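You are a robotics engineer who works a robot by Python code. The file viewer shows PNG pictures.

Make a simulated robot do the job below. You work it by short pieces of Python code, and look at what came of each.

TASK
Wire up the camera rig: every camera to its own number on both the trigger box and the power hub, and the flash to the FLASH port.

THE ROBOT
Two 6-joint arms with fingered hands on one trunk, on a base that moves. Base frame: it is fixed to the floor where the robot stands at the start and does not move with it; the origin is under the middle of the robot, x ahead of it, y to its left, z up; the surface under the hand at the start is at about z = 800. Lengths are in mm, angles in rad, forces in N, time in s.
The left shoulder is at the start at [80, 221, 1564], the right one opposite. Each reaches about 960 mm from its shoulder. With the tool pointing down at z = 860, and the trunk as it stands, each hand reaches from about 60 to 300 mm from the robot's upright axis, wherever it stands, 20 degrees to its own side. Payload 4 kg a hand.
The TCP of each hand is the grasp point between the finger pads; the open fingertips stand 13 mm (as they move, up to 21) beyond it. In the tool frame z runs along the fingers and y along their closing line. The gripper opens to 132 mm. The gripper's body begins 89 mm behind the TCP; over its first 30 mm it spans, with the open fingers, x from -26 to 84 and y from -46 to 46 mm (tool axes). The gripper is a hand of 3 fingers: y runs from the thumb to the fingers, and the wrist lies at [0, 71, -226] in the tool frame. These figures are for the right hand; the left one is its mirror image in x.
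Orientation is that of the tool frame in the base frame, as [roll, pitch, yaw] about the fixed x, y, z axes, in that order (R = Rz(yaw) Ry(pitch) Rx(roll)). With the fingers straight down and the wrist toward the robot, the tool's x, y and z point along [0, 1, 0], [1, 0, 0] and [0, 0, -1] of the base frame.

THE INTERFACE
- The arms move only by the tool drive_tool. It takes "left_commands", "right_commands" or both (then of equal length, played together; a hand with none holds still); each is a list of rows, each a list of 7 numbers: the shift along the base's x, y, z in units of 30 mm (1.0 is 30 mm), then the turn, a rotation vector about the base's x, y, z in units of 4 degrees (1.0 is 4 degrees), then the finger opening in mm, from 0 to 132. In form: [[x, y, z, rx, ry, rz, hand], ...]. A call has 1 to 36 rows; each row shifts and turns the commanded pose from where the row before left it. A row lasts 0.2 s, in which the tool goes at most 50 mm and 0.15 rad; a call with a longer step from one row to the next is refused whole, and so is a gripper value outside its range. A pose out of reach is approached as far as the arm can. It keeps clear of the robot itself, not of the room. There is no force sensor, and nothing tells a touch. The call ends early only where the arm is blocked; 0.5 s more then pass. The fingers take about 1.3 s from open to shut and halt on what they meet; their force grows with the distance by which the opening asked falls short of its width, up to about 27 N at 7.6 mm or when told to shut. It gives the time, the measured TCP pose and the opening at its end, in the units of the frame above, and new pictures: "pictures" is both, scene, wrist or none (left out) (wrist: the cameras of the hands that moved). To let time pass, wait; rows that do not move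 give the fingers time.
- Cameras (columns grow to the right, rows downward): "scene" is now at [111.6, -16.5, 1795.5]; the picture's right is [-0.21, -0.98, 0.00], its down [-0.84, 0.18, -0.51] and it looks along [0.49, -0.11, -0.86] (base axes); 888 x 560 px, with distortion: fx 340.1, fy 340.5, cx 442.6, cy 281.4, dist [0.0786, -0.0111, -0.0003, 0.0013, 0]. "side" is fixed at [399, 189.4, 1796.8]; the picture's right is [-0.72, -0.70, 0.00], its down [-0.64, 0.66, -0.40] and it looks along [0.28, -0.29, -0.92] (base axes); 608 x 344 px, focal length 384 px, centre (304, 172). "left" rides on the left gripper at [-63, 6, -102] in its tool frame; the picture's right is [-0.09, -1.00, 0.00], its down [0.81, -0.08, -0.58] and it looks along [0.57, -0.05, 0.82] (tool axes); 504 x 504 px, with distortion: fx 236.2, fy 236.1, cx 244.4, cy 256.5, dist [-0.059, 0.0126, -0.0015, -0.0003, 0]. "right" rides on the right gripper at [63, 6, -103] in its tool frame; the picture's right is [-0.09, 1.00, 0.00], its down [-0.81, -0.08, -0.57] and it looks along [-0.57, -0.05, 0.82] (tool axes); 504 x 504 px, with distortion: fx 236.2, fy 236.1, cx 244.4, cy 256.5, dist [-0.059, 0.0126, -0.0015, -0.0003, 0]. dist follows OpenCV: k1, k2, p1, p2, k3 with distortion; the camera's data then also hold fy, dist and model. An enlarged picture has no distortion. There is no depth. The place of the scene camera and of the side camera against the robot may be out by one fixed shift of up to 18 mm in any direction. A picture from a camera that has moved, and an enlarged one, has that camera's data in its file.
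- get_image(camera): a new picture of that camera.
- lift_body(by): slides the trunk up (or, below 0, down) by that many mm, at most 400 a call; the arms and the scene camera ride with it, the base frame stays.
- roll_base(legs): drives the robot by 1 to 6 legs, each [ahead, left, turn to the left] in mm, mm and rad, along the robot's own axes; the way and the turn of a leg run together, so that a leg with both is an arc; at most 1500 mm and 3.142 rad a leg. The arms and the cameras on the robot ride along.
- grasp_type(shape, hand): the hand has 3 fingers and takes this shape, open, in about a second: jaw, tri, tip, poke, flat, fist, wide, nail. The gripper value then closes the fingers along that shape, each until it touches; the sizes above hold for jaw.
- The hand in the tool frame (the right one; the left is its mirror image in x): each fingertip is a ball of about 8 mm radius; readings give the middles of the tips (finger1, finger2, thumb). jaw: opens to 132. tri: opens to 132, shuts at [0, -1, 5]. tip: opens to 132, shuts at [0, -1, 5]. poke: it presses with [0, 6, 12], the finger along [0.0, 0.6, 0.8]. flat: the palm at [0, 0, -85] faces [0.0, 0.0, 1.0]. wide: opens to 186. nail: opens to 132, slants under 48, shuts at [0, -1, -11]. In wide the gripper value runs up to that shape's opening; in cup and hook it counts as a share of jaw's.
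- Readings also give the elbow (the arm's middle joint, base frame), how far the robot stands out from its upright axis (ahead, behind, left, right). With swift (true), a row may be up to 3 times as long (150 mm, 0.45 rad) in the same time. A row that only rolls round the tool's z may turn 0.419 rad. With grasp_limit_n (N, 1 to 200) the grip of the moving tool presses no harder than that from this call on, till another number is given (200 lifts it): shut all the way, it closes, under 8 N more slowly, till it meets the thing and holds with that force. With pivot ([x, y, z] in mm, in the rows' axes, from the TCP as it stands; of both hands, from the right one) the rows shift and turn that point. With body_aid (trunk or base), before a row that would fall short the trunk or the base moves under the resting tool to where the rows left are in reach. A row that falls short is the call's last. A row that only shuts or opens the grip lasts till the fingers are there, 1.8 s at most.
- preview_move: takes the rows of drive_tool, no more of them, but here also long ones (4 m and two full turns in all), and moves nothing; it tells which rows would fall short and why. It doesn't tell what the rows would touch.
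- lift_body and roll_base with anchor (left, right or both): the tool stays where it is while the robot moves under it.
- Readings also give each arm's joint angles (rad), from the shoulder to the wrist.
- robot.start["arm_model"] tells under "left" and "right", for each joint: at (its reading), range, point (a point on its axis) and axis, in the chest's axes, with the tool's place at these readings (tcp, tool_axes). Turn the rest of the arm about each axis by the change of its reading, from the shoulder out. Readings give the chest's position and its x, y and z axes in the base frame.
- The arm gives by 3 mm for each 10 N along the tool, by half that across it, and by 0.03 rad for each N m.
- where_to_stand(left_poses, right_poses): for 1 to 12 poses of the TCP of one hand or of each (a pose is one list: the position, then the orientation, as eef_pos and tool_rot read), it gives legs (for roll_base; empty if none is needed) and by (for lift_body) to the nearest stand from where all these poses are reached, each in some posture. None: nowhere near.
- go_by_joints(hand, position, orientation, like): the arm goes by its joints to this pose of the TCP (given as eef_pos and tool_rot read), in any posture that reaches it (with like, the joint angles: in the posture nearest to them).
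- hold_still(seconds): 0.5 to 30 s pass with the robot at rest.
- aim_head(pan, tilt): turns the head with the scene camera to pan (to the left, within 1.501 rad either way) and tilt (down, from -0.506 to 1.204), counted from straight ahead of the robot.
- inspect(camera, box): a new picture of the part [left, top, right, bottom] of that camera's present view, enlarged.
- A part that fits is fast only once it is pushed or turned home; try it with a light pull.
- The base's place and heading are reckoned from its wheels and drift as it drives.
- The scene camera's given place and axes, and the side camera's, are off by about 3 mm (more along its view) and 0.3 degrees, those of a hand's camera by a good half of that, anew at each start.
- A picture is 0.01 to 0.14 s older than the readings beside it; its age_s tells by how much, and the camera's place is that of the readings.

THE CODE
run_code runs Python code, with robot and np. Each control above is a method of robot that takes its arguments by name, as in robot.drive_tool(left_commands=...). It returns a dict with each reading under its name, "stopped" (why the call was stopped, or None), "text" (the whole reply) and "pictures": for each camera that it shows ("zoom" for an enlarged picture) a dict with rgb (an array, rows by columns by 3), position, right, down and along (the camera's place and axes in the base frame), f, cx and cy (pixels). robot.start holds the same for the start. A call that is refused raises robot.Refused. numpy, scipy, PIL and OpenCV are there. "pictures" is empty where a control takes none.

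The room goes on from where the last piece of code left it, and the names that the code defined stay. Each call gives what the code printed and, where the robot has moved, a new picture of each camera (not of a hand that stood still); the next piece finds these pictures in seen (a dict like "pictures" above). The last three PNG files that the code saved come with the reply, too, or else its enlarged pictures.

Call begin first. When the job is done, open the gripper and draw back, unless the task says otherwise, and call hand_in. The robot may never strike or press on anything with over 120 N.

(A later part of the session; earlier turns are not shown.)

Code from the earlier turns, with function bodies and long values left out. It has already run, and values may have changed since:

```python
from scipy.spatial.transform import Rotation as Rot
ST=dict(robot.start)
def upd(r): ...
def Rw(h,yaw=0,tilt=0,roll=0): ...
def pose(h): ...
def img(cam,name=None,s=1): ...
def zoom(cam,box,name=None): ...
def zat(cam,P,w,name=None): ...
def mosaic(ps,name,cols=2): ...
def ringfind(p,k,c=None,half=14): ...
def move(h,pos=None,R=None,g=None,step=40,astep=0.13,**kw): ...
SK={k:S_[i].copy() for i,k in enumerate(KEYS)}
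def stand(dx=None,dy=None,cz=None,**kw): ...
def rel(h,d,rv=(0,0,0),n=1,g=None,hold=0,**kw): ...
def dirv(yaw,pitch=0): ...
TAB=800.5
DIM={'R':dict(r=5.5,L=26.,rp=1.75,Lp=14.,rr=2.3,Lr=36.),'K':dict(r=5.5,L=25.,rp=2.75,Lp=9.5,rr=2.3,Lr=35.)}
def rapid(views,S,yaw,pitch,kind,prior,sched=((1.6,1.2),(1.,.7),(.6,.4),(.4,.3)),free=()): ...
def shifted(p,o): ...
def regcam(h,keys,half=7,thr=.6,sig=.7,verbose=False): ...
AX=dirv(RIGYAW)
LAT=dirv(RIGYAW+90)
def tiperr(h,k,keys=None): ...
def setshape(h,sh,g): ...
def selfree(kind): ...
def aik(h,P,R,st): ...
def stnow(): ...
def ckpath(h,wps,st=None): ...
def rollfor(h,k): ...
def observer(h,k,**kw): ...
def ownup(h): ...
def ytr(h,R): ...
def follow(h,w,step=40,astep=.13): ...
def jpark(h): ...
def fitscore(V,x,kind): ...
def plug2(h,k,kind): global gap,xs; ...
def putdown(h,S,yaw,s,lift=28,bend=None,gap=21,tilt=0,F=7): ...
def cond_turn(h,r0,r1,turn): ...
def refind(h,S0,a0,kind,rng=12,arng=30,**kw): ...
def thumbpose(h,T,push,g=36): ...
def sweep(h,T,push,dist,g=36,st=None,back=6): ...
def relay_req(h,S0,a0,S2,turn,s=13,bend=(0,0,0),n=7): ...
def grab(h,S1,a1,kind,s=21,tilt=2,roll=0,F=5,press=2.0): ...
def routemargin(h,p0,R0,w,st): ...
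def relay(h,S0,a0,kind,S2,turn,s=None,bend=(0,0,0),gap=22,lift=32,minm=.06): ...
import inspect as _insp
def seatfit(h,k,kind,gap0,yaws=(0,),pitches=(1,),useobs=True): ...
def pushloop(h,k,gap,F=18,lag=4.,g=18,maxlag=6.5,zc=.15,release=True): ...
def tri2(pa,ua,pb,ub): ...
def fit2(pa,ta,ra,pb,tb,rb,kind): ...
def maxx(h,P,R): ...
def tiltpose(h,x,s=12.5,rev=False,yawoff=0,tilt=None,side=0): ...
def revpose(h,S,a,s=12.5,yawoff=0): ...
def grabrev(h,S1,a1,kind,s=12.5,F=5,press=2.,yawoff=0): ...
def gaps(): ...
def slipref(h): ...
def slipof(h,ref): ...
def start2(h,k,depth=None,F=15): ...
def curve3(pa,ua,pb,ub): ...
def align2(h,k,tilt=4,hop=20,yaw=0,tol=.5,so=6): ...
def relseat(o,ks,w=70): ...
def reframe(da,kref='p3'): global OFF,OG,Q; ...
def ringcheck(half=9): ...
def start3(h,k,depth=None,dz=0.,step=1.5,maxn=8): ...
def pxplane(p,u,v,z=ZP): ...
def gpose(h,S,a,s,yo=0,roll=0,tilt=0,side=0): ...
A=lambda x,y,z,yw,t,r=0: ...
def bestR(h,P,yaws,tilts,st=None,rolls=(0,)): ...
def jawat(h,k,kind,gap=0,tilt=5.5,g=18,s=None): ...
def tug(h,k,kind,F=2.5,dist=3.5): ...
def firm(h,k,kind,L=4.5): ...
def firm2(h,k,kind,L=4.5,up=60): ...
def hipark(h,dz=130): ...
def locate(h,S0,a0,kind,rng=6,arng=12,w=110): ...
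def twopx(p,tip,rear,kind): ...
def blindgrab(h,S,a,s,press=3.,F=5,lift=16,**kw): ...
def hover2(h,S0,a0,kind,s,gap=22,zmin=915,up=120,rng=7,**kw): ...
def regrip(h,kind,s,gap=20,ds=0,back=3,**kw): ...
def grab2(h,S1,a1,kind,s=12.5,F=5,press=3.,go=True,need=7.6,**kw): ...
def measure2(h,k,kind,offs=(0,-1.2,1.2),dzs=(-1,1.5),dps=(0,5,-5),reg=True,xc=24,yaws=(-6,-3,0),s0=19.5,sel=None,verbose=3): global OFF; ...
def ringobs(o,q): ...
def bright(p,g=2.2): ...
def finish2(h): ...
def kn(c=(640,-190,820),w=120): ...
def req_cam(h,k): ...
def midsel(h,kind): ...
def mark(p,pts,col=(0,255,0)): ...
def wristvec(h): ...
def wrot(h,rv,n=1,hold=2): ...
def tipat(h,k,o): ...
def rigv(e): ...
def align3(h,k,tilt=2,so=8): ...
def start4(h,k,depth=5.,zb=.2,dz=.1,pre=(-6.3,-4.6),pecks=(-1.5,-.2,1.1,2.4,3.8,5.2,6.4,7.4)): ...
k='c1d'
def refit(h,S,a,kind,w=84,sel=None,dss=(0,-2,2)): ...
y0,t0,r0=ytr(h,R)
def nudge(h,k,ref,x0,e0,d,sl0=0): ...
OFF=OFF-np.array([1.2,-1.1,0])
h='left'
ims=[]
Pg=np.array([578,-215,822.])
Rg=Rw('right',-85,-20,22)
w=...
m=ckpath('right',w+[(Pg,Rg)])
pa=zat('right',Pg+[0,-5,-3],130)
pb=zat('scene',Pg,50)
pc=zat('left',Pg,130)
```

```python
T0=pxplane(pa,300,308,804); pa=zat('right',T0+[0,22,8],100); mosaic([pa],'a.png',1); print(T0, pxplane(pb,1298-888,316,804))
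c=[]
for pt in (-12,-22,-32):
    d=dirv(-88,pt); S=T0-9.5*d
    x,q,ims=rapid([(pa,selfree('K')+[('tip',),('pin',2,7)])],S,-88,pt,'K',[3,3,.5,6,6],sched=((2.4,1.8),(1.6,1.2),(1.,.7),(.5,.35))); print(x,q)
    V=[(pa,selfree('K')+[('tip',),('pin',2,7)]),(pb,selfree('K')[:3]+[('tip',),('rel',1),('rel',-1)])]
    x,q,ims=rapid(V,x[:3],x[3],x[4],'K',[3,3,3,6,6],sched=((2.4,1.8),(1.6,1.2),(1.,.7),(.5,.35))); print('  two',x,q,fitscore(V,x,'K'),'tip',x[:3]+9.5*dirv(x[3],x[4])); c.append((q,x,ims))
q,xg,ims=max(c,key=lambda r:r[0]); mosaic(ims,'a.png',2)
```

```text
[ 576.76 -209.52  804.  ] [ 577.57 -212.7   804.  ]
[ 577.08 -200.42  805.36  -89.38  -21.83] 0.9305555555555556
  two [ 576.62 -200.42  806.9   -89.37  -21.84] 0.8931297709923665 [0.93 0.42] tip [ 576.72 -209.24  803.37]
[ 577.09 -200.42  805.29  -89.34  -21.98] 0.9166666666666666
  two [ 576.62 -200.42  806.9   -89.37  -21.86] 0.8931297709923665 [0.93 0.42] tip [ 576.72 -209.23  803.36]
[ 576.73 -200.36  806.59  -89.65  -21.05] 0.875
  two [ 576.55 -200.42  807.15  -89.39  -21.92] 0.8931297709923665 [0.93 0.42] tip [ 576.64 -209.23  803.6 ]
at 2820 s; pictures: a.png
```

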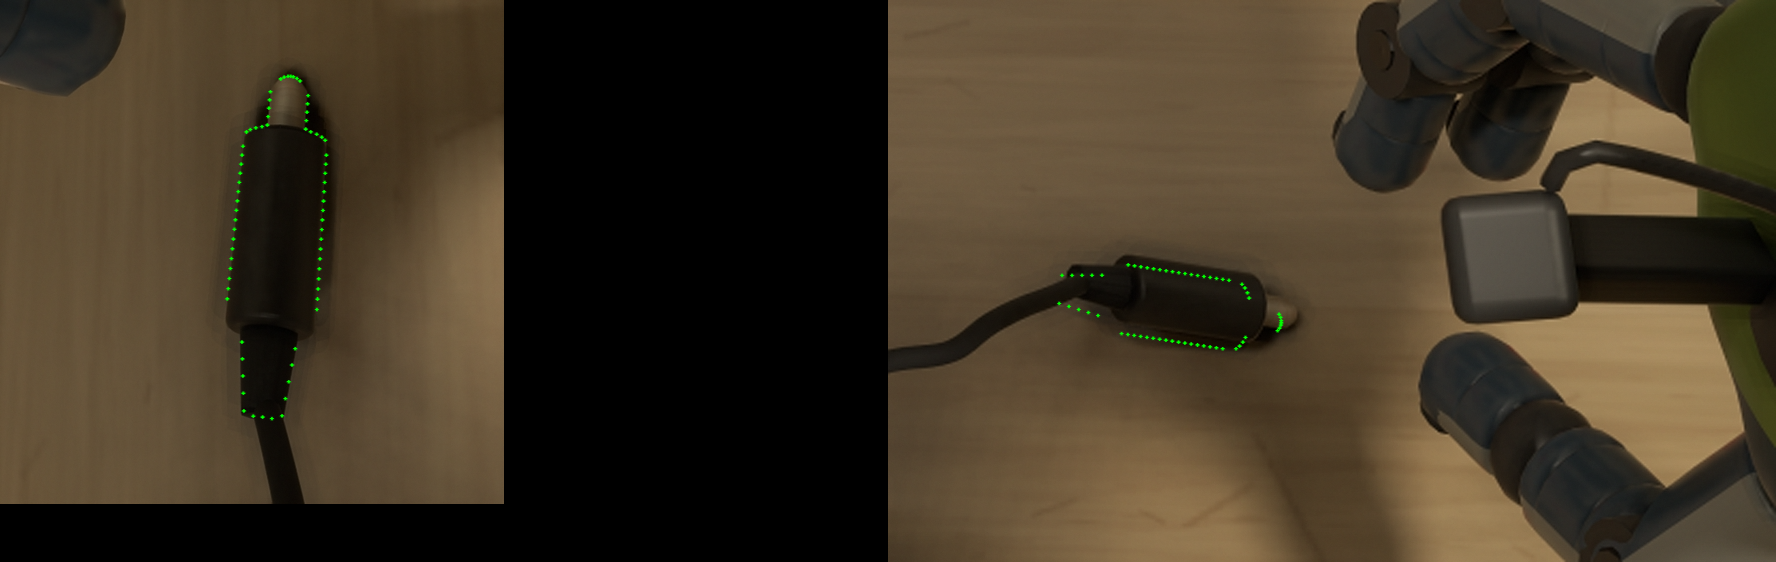

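```python
h='right'
print([q for q in ST if q.startswith(h)])
for g in (8,12,18):
    rel(h,[0,0,0],g=g,hold=1); print(g,{q:ST[q] for q in ST if q.startswith(h) and ('tip' in q or 'finger' in q or 'thumb' in q)})
print(robot.hold_still(seconds=.5)['text'][:1800])
```

```text
['right_eef_pos', 'right_tool_rot', 'right_finger_gap', 'right_shape', 'right_fingertips', 'right_joint angles', 'right_elbow', 'right hand out of reach, approached as far as the arm can', "right joints allow a turn about the tool's z of"]
8 {'right_finger_gap': 8.8, 'right_fingertips': [[12.0, 12.3, 5.1], [-11.9, 12.4, 5.5], [0.2, -12.9, 3.8]]}
12 {'right_finger_gap': 12.1, 'right_fingertips': [[12.0, 14.3, 4.8], [-12.8, 13.7, 4.4], [-0.5, -14.9, 4.0]]}
18 {'right_finger_gap': 18.1, 'right_fingertips': [[12.6, 17.0, 5.2], [-11.8, 17.2, 5.2], [-0.2, -17.8, 4.1]]}
time_s: 2823.1
left_eef_pos: [561.1, -137.7, 909.8]
left_tool_rot: [2.922, -0.304, -1.64]
left_finger_gap: 0.0
left_shape: jaw
left_fingertips: [[-12.0, 4.8, 6.2], [12.0, 4.7, 5.9], [0.7, -5.6, 4.8]]
left_joint angles: [-0.672, 0.014, 0.0, 1.58, -0.185, -1.059, -2.19]
left_elbow: [330.3, 201.8, 1162.7]
right_eef_pos: [577.1, -276.6, 857.3]
right_tool_rot: [2.739, -0.321, 1.551]
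right_finger_gap: 18.1
right_shape: jaw
right_fingertips: [[12.6, 17.0, 5.2], [-11.8, 17.2, 5.2], [-0.2, -17.8, 4.1]]
right_joint angles: [0.197, 0.023, 0.0, 1.412, 0.171, -1.831, -0.44]
right_elbow: [243.1, -215.1, 1163.9]
trunk travel left (down, up): [-793.0, 47.0]
robot x, y, heading: [175.3, 33.5, -0.227]
stands out: [512.0, 290.0, 321.0, 348.0]
chest position: [178.6, 36.2, 1540.9]
chest axes: [[0.9746, -0.2239, -0.0017], [0.2239, 0.9746, 0.0006], [0.0015, -0.001, 1.0]]
head pan, tilt: [0.0, 0.948]
at 2823 s; pictures: scene, right, side
```

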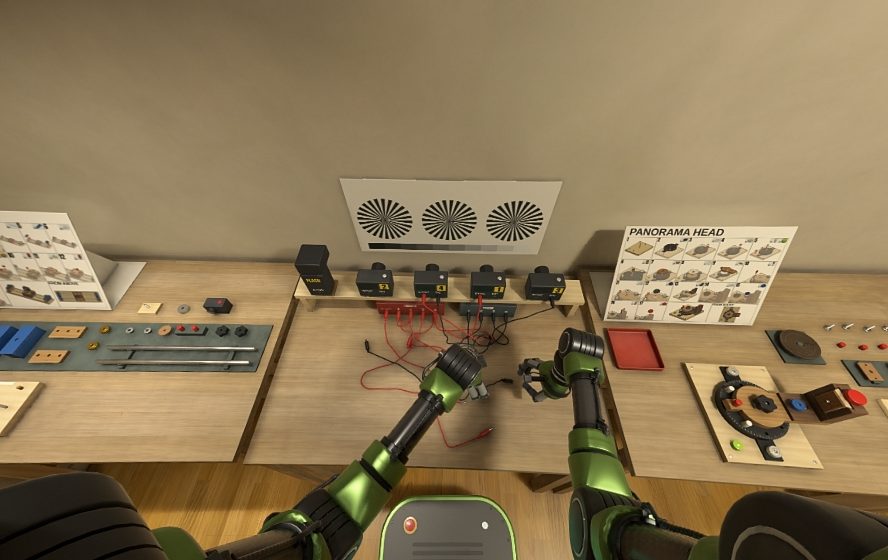

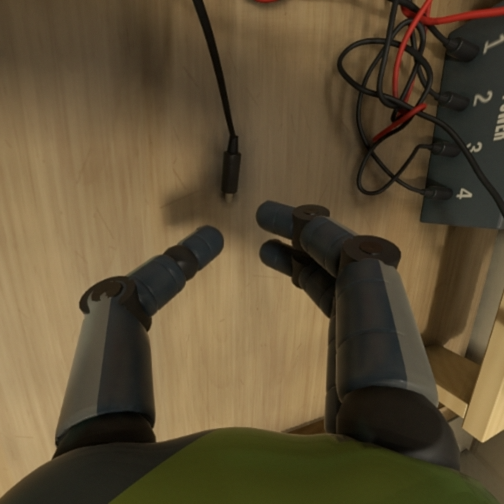

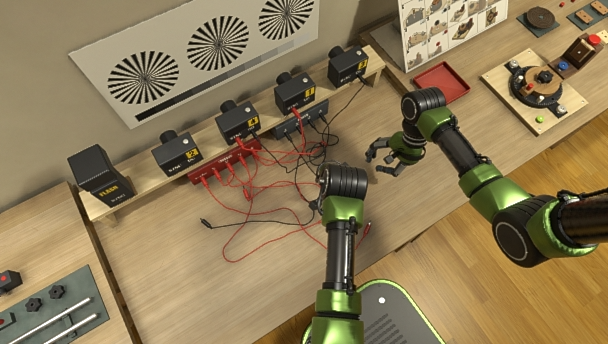

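```python
def Rax(h,yaw,pitch,roll): return Rot.from_euler('z',yaw,degrees=True).as_matrix()@Rot.from_euler('y',-pitch,degrees=True).as_matrix()@Rot.from_euler('x',roll,degrees=True).as_matrix()@Rw(h,0,0,0)
def leanfit(h,x,kind,sel=None):
    """plug leaning with its tip on the table, from the hand's own camera"""
    D=DIM[kind]; p=zat(h,x[:3]-13*dirv(x[3],x[4]),100); V=[(p,sel or selfree(kind)+[('tip',),('pin',2,7)])]
    for i in range(2):
        x,q,ims=rapid(V,x[:3],x[3],x[4],kind,[3,3,.3,4,3],sched=((1.6,1.2),(1.,.7),(.5,.35)))
        a=np.radians(abs(x[4])); zs=TAB+max((D['r']-.3)*np.cos(a),(D['Lp']-.5)*np.sin(a)+D['rp']*np.cos(a)-.1); r=x[:3]-p['position']; x[:3]+=r*(zs-x[2])/r[2]
    return x,q,p,ims[0]
def jawpose(h,x,s,roll,dp=3,zin=4.1):
    R=Rax(h,x[3],x[4]+dp,roll); return x[:3]-s*dirv(x[3],x[4])-R@[0,-.3,zin],R
xg,q,p,im=leanfit(h,xg,'K'); P,R=jawpose(h,xg,21,14); print(xg,q,ckpath(h,[(P-R[:,2]*20,R),(P,R)]))
move(h,P-R[:,2]*20,R,g=19,step=15); rel(h,[0,0,0],hold=2)
xg,q,p,im=leanfit(h,xg,'K'); P,R=jawpose(h,xg,21,14); print(xg,q)
rel(h,P-p['tp']-R[:,2]*5,np.degrees(Rot.from_matrix(R@p['tR'].T).as_rotvec()),n=3,hold=2)
xg2,q,p,im2=leanfit(h,xg,'K'); print(xg2,q,'in tool',p['tR'].T@(xg2[:3]-21*dirv(xg2[3],xg2[4])-p['tp'])); mosaic([im,im2,zat('scene',P,50)],'a.png',2)
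```

```text
[ 576.78 -200.31  806.23  -89.59  -21.32] 0.875 (0.17, array([ 0.02,  0.14,  0.  ,  1.15,  0.28, -1.77, -0.12]))
[ 576.06 -200.29  805.88  -90.1   -18.62] 0.9027777777777778
[ 577.28 -199.54  805.82  -89.82  -18.04] 0.9027777777777778 in tool [-1.1  -0.13 10.88]
at 2826 s; pictures: scene, right, side, a.png
```

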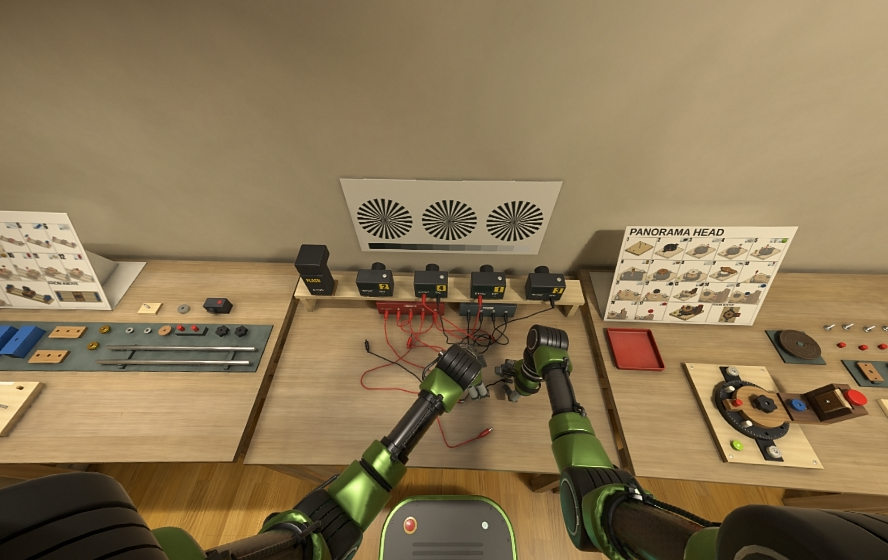

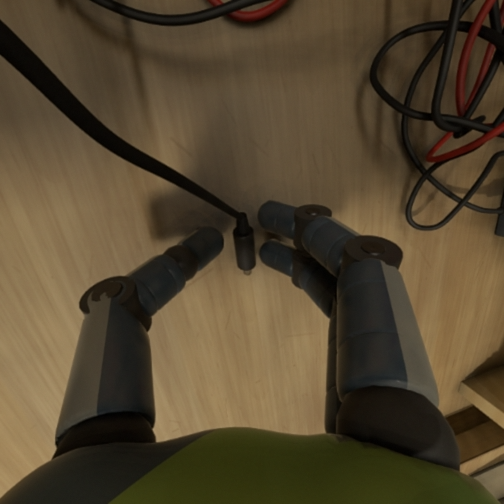

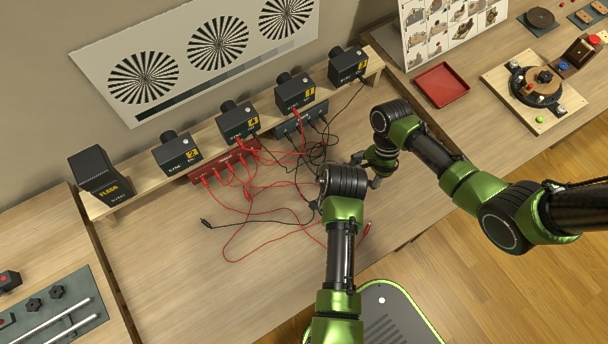

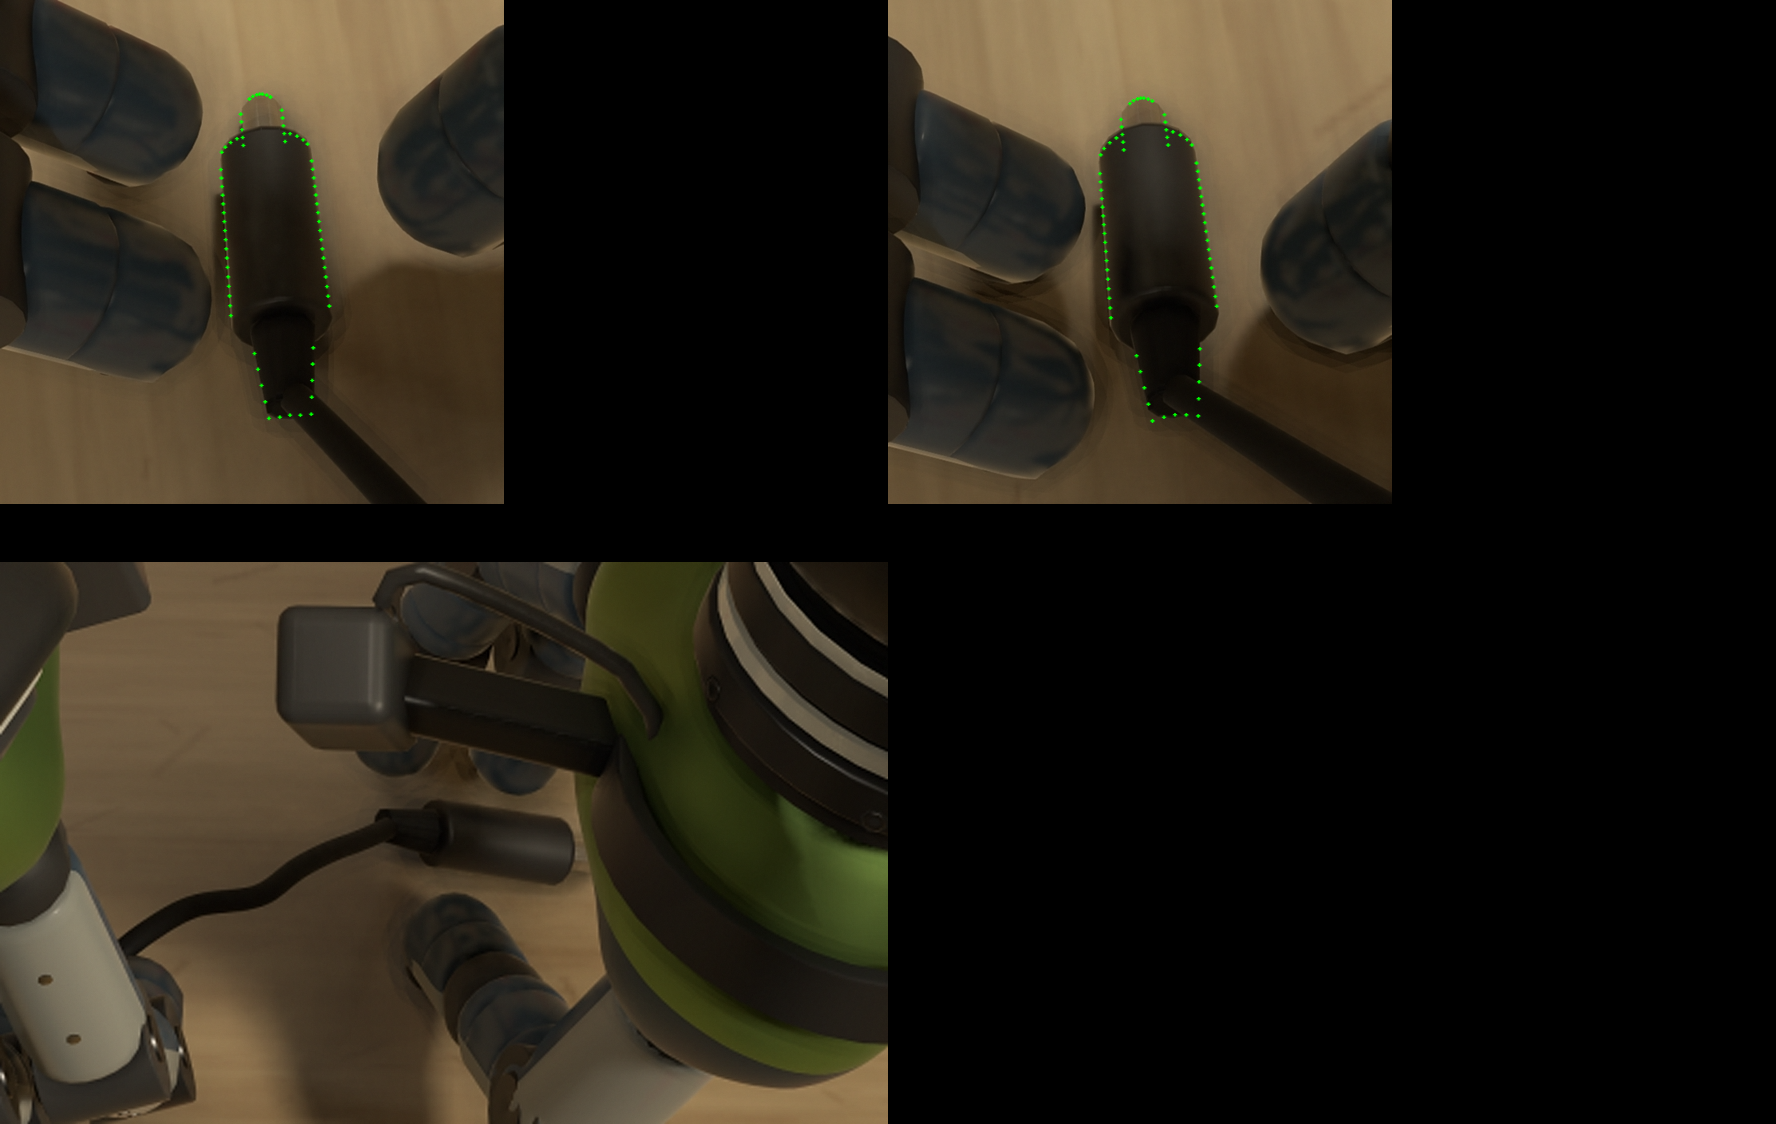

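```python
xg=np.array([576.9,-199.9,806.15,-89.8,-20.5]); P,R=jawpose(h,xg,21,14,dp=4); rel(h,[0,0,0],g=15.5,hold=1)
for i in range(4):
    p=zoom(h,[200,200,300,300]); t=p['tR'].T@(xg[:3]-21*dirv(xg[3],xg[4])-p['tp']); print('in tool',t,np.round(ytr(h,p['tR']),1))
    if i>0 and abs(t[2]-4.1)<.6 and abs(t[0])<1.2 and abs(t[1])<1.8: break
    rel(h,p['tR']@(t-[0,-.3,4.1])*(1 if i==0 else .8),n=2,hold=2)
a_=ownup(h); rel(h,[0,0,0],g=0,grasp_limit_n=10,hold=2); b_=ownup(h); print(ST[h+'_finger_gap'],ST[h+'_fingertips'])
rel(h,[0,8,14],n=3,hold=3); c_=ownup(h); print(ST[h+'_finger_gap'],ST[h+'_fingertips']); mosaic([bright(a_),bright(b_),bright(c_)],'a.png',3)
```

```text
in tool [-1.43 -0.45  9.33] [-94.2 -16.1  13.6]
in tool [0.41 0.89 5.37] [-94.2 -16.1  13.3]
in tool [-0.26 -0.45  6.22] [-94.2 -16.   13.3]
in tool [ 0.35 -1.03  5.91] [-94.2 -16.1  13.2]
9.6 [[11.8, 11.2, 5.1], [-11.9, 11.9, 5.5], [0.4, -10.9, 2.9]]
8.3 [[11.8, 11.2, 5.1], [-11.9, 11.9, 5.5], [0.5, -12.5, 3.4]]
at 2834 s; pictures: scene, right, side, a.png
```

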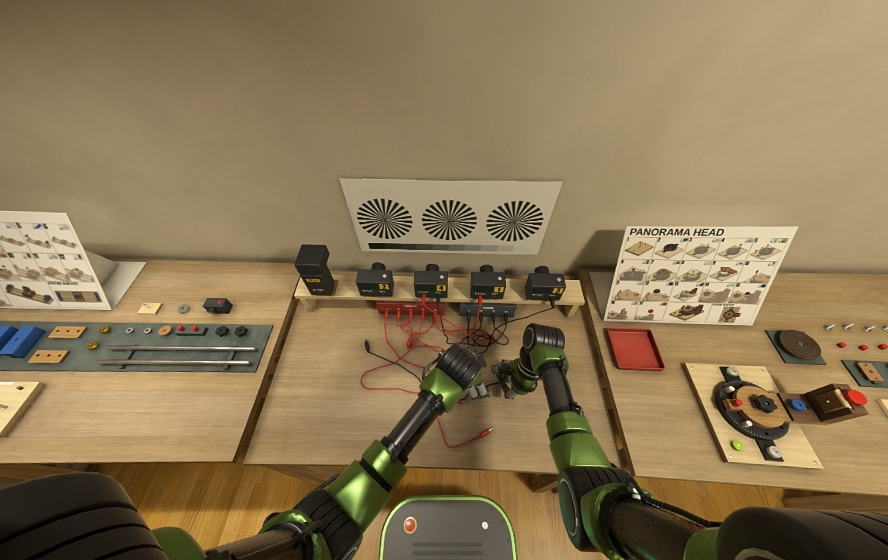

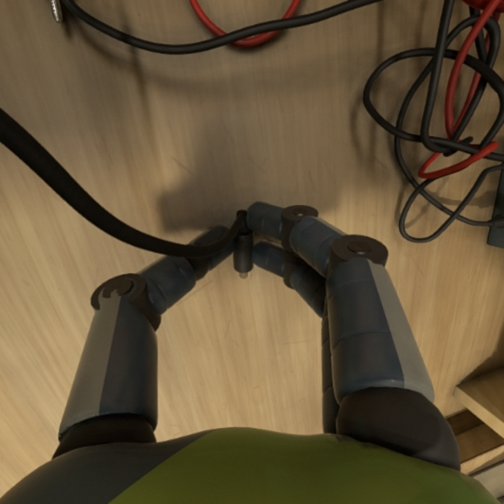

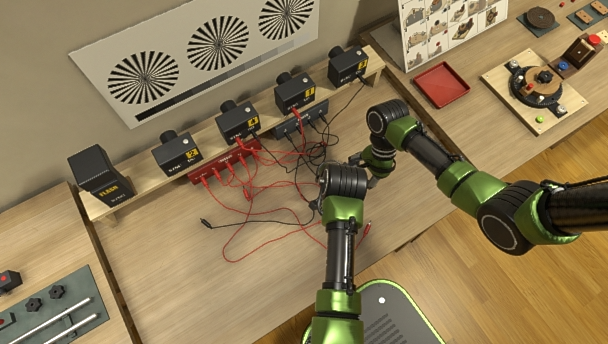

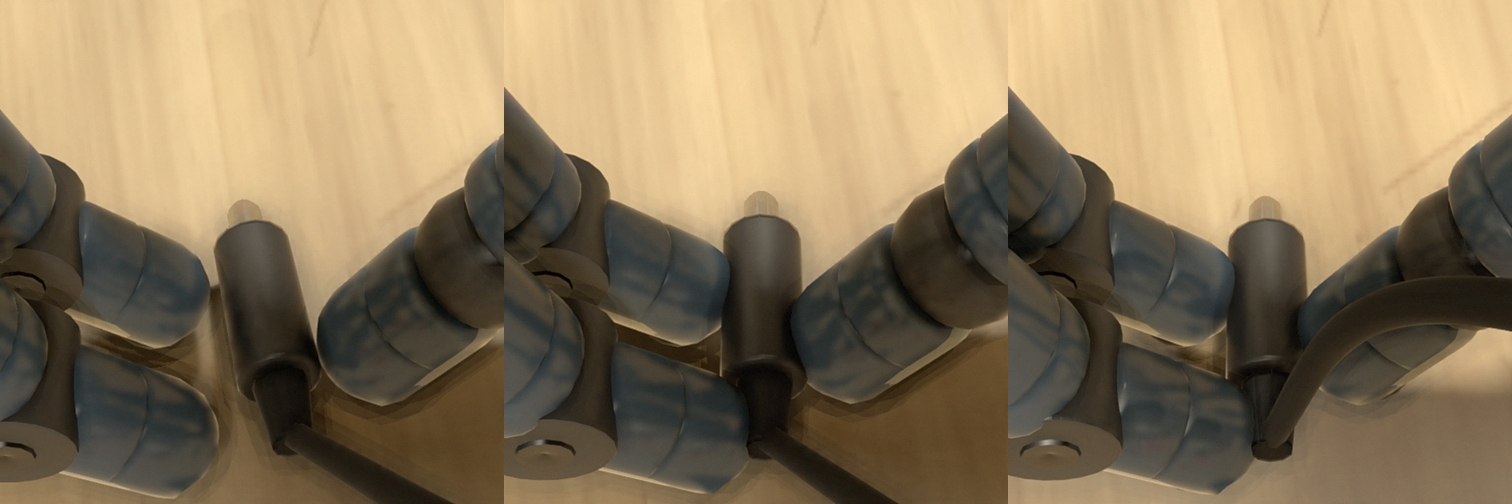

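```python
rel(h,[0,-14,4],n=2,hold=2); a_=ownup(h); g1=ST[h+'_finger_gap']; upd(robot.hold_still(seconds=8)); b_=ownup(h); print(g1,ST[h+'_finger_gap'],ST[h+'_fingertips'])
mosaic([bright(a_),bright(b_),bright(zat('left',pose(h)[0],90)),bright(zat('side',pose(h)[0],40))],'a.png',2)
```

```text
8.3 8.3 [[11.8, 11.2, 5.1], [-11.9, 11.9, 5.5], [0.5, -12.5, 3.4]]
at 2843 s; pictures: scene, right, side, a.png
```

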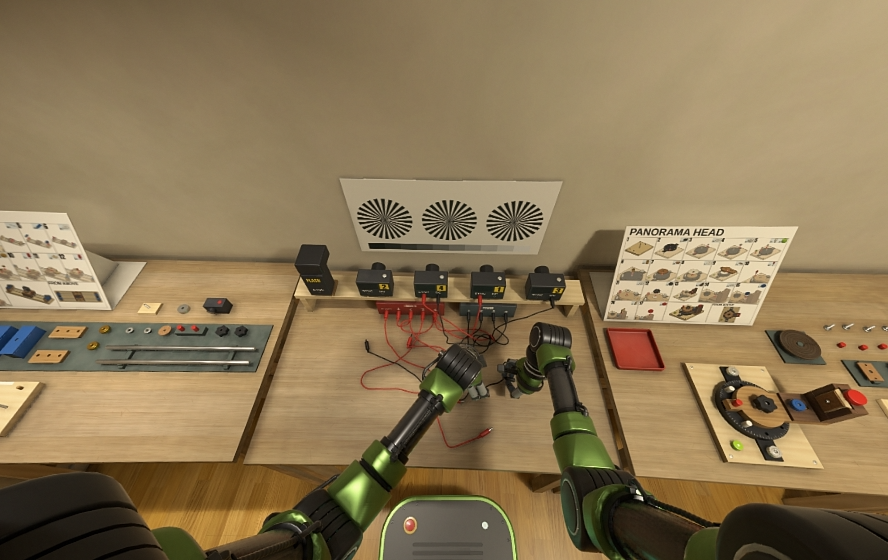

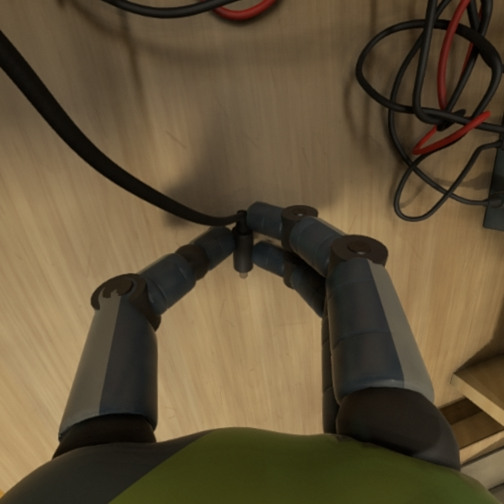

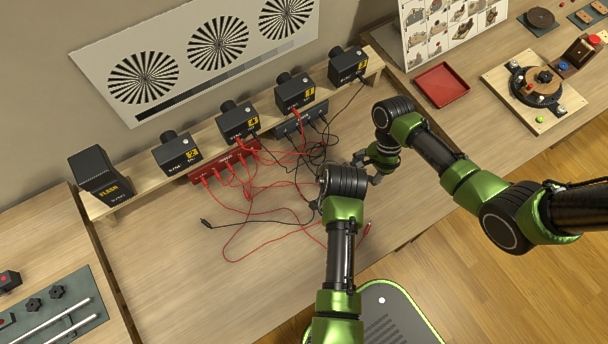

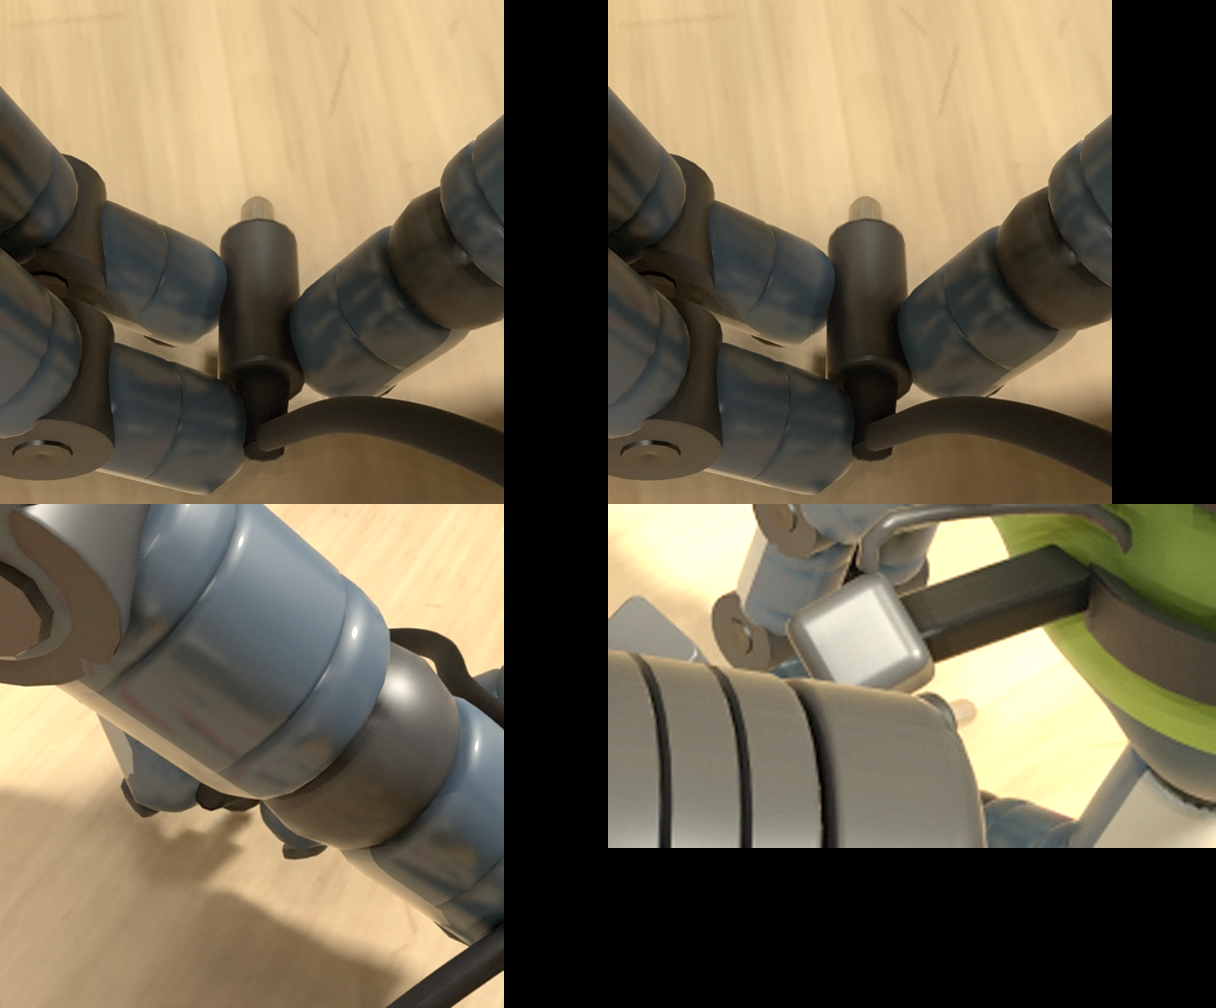

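```python
rel(h,[0,0,0],g=0,grasp_limit_n=14,hold=1); print(ST[h+'_finger_gap']); a_=ownup(h)
w=[(pose(h)[0]+[0,-22,35],Rw(h,-75,-2,14))]; print(ckpath(h,w)); follow(h,w,step=10,astep=.06)
move('left',np.array([525,-112,875.]),Rw('left',-84,10,-12),step=10); rel('left',[0,0,0],g=22,hold=3); b_=img('left')
rel('left',[-5,10,45],n=3); c_=img('left'); print(ST[h+'_finger_gap'])
mosaic([bright(a_),bright(ownup(h)),b_,c_],'a.png',2)
```

```text
7.7
(0.06, array([-0.08,  0.09,  0.  ,  1.4 , -0.06, -1.95, -0.2 ]))
7.4
at 2851 s; pictures: scene, right, left, side, a.png
```

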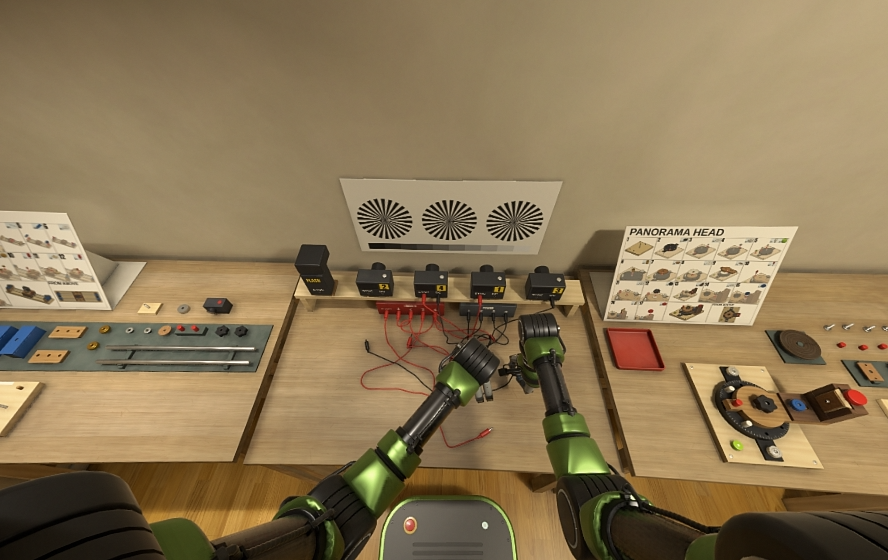

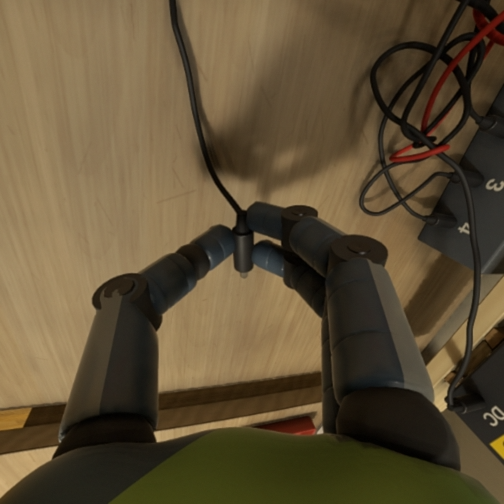

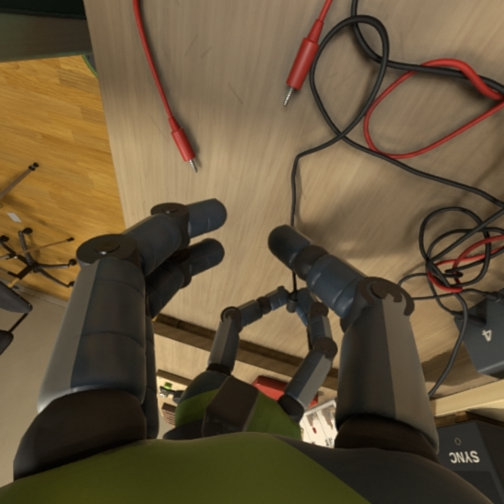

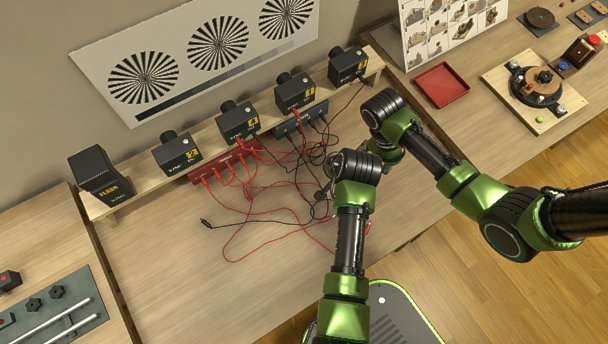

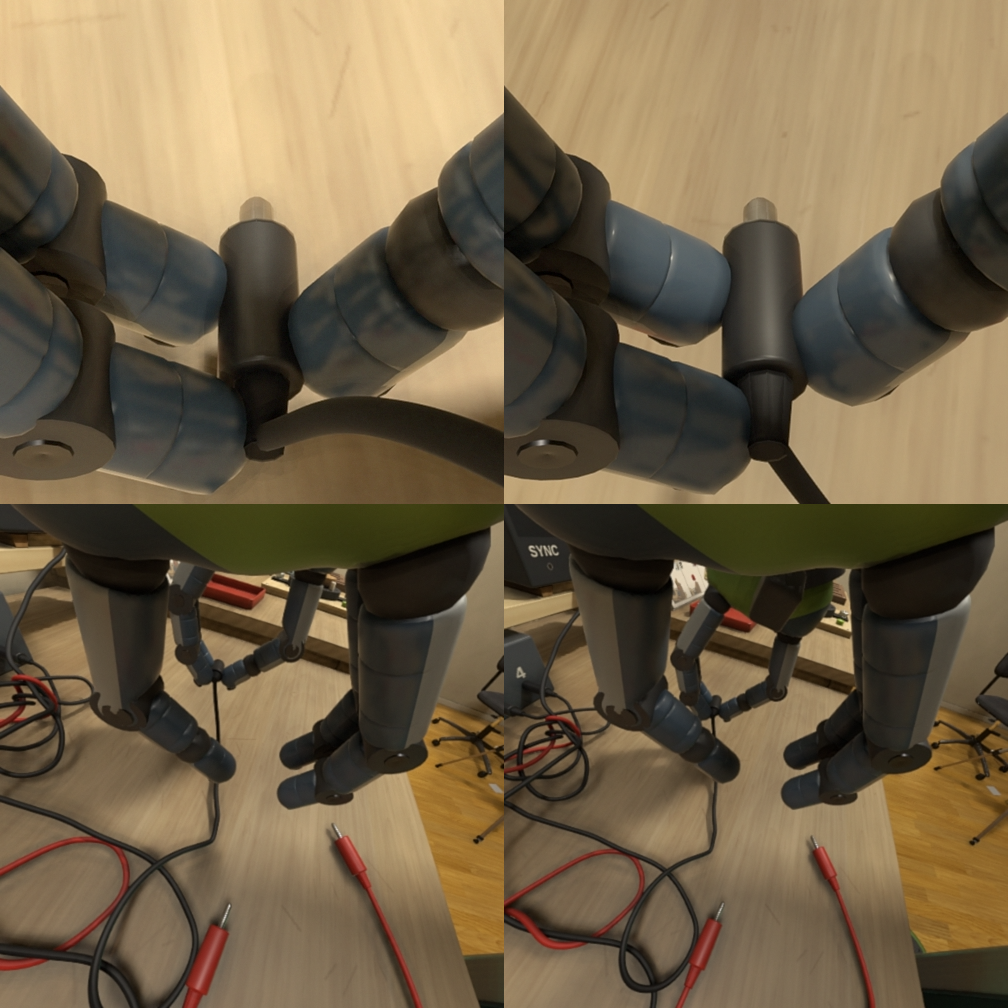

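```python
src=_insp.getsource(measure2).replace('def measure2(','def measure3(').replace('verbose=3)','verbose=3,z0=5.5)').replace('pt=ownfix(h,120)','pt=toolcam(zoom(h,[199,210,319,330]))').replace('[0,0,-6]','[0,0,z0+2]').replace('-1.3+dl,-7.8]','-.8+dl,z0]')
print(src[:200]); exec(src)
def jawsel(h,kind):
    t=1 if h=='left' else -1
    return [('pin',7,10.5) if kind=='R' else ('pin',5.5,7),('tip',),('front',[-70,-58,-46,-34,34,46,58,70]),('body',-t,-1,-12),('body',t,-1,-4),('body',t,-17,-23),('rel',-t)]
move('left',np.array([540,20,1000.]),Rw('left',-55,30,0))
w=[A(600,-215,885,-35,2,14),A(625,-190,905,-5,2,10)]; m=ckpath(h,w); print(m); assert m[0]>.02
follow(h,w,step=15,astep=.08); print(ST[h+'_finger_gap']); stand(None,None,1470,anchor='right'); observer(h,k,dz=80,cx=700)
r0=rollfor(h,k)[1]; P=SK[k]-OFF-70*AX+[0,0,10]; w=[(P,Rw(h,10,4,r0))]; m=ckpath(h,w); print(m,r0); assert m[0]>.02
follow(h,w,step=15,astep=.08); rel(h,[0,0,0],hold=2); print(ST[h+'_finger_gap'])
ims=measure3(h,k,'K',s0=20.5,sel=jawsel(h,'K'),yaws=(-3,0,3)); mosaic(ims,'a.png',2); print(tiperr(h,k)[:2])
```

```text
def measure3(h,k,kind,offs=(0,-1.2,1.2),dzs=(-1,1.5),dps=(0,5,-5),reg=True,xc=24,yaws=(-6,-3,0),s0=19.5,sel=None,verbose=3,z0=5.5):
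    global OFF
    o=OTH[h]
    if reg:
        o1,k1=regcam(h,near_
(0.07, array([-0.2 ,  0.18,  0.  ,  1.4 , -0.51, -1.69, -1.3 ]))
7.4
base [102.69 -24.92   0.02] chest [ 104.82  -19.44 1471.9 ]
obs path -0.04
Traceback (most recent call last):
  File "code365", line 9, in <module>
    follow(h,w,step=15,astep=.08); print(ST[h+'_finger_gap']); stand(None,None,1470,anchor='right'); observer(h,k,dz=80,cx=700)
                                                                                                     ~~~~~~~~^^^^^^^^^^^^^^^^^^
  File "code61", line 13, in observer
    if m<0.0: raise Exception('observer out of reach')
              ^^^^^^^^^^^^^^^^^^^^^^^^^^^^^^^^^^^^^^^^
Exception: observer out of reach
at 2858 s; pictures: scene, right, left, side
```

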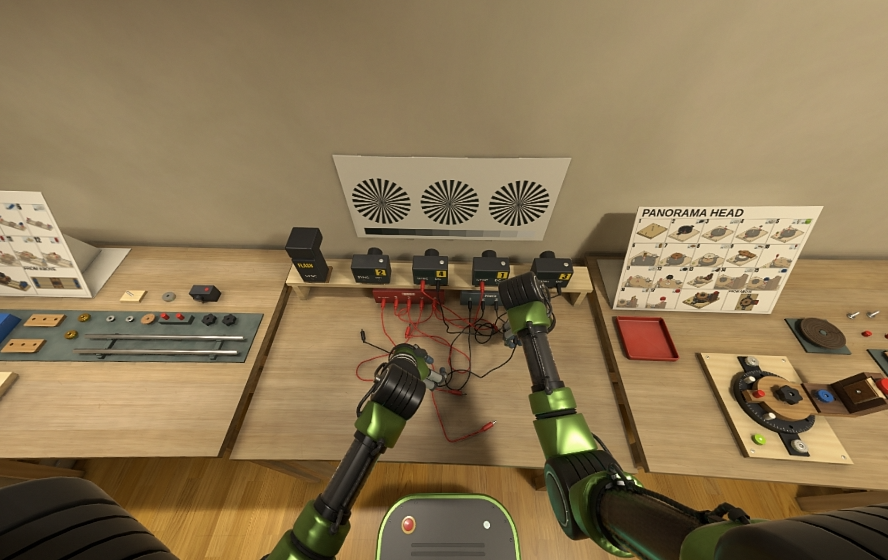

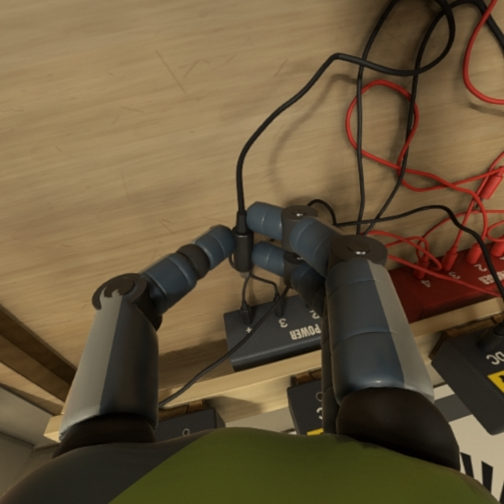

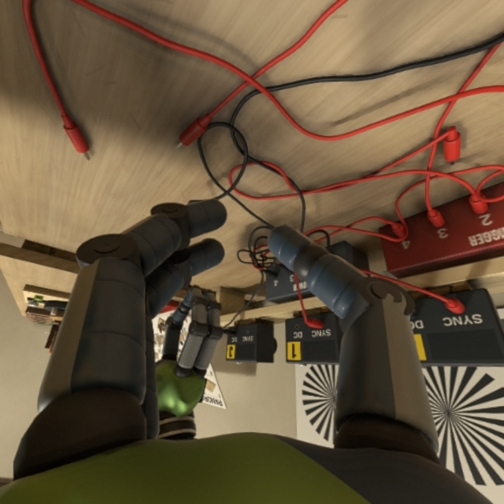

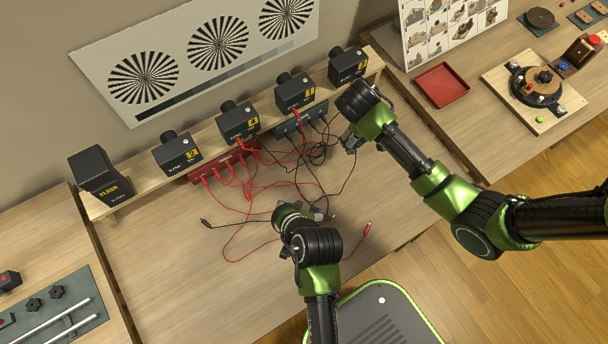

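```python
move('left',np.array([620,70,1020.]),Rw('left',-50,38)); observer(h,k,dz=80,cx=700)
r0=rollfor(h,k)[1]; P=SK[k]-OFF-70*AX+[0,0,10]; w=[(P,Rw(h,10,4,r0))]; m=ckpath(h,w); print(m,r0); assert m[0]>-.02
follow(h,w,step=15,astep=.08); rel(h,[0,0,0],hold=2); print(ST[h+'_finger_gap'])
ims=measure3(h,k,'K',s0=20.5,sel=jawsel(h,'K'),yaws=(-3,0,3)); mosaic(ims,'a.png',2); print(tiperr(h,k)[:2])
```

```text
obs path 0.1
(0.16, array([-0.25,  0.44,  0.  ,  1.3 , -0.6 , -1.71, -1.56])) 6
7.4
reg [ 1.   -1.96  0.28] ['c1d', 'c3s'] [ 0.78 -1.63  0.  ] []
in hand [-20.69  -1.79   7.33] tip [-30.12  -2.39   8.28] [ 6.74 -1.91] q 0.97 [0.97 0.71] 0
in hand [-20.71  -1.79   7.33] tip [-30.14  -2.4    8.3 ] [ 6.7  -2.04] q 0.97 [0.97 0.71] 0
in hand [-20.68  -1.78   7.32] tip [-30.11  -2.38   8.24] [ 6.72 -1.74] q 0.95 [0.97 0.71] 0
(array([-37.56,   3.23,   2.97]), array([ 6.74, -1.91]))
at 2866 s; pictures: scene, right, left, side, a.png
```

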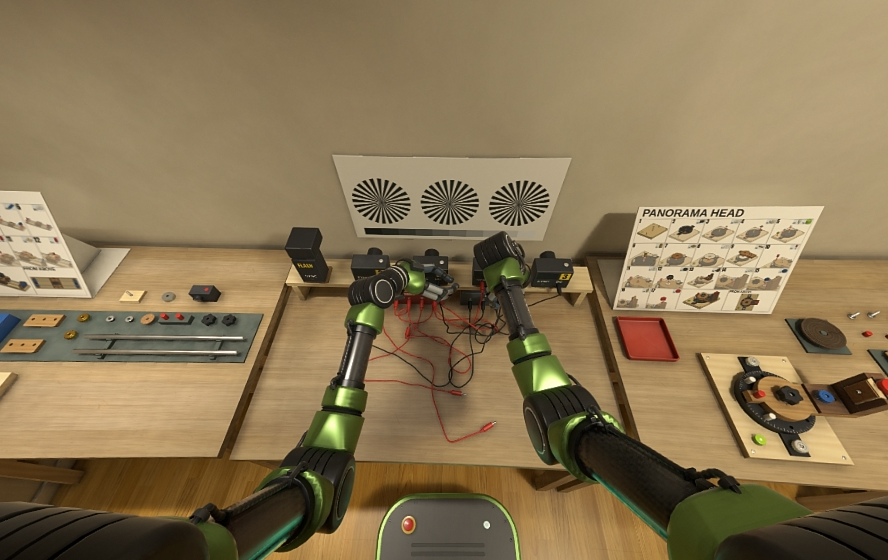

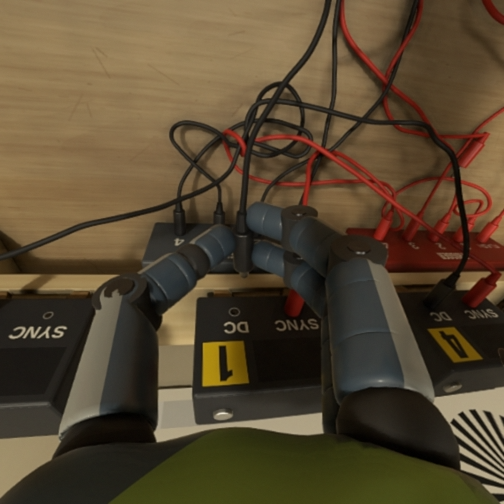

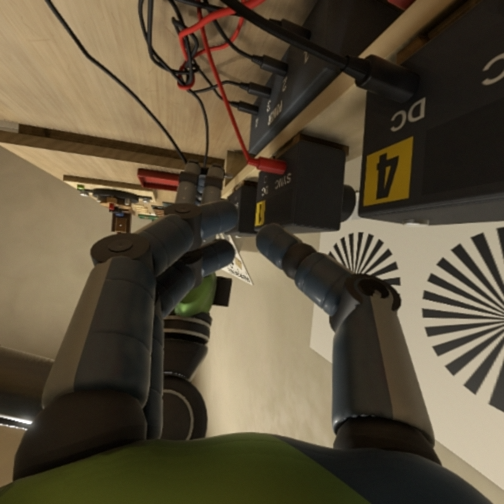

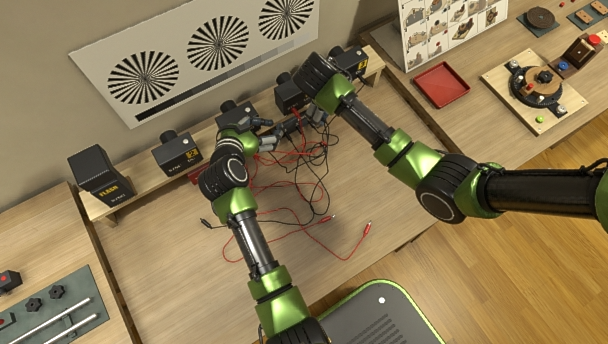

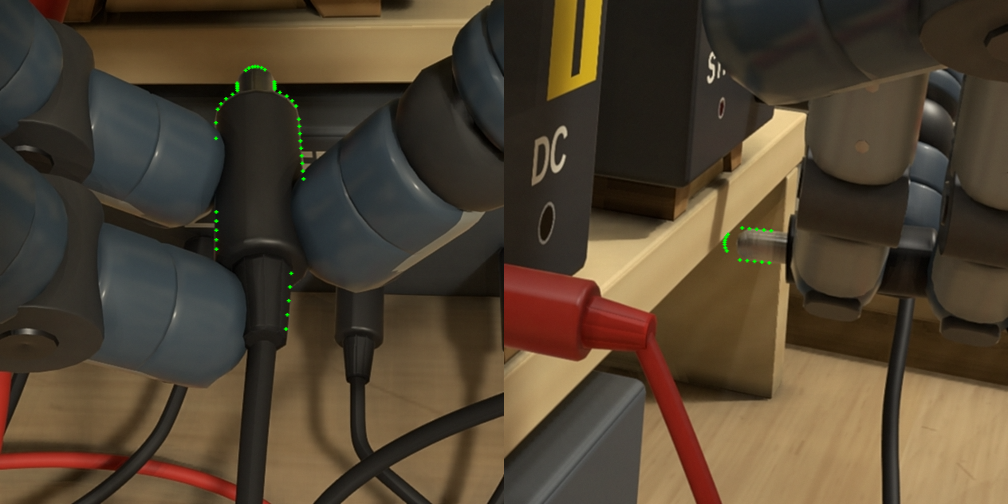

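```python
print(regcam('left',['c1d'],thr=.3,verbose=True),regcam('left',['c3s'],thr=.3,verbose=True),OFF)
p=shifted(zat('left',SK[k]-OFF,42),OFF); Pq,s_,im=ringfind(p,k,half=7); print(Pq-SK[k],s_)
mosaic([mark(p,[SK[k]+3.45*(LAT*np.cos(t)+np.array([0,0,np.sin(t)])) for t in np.linspace(0,6.28,9)]),im],'a.png')
```

```text
ring c1d [0.  2.4 1.8] 0.16
 ring c3s [0.   1.8  2.88] 0.17
(array([ 0.78, -1.63,  0.  ]), []) (array([ 0.78, -1.63,  0.  ]), []) [ 0.78 -1.63  0.  ]
[0.  2.4 1.5] 0.16383586823940277
at 2866 s; pictures: a.png
```

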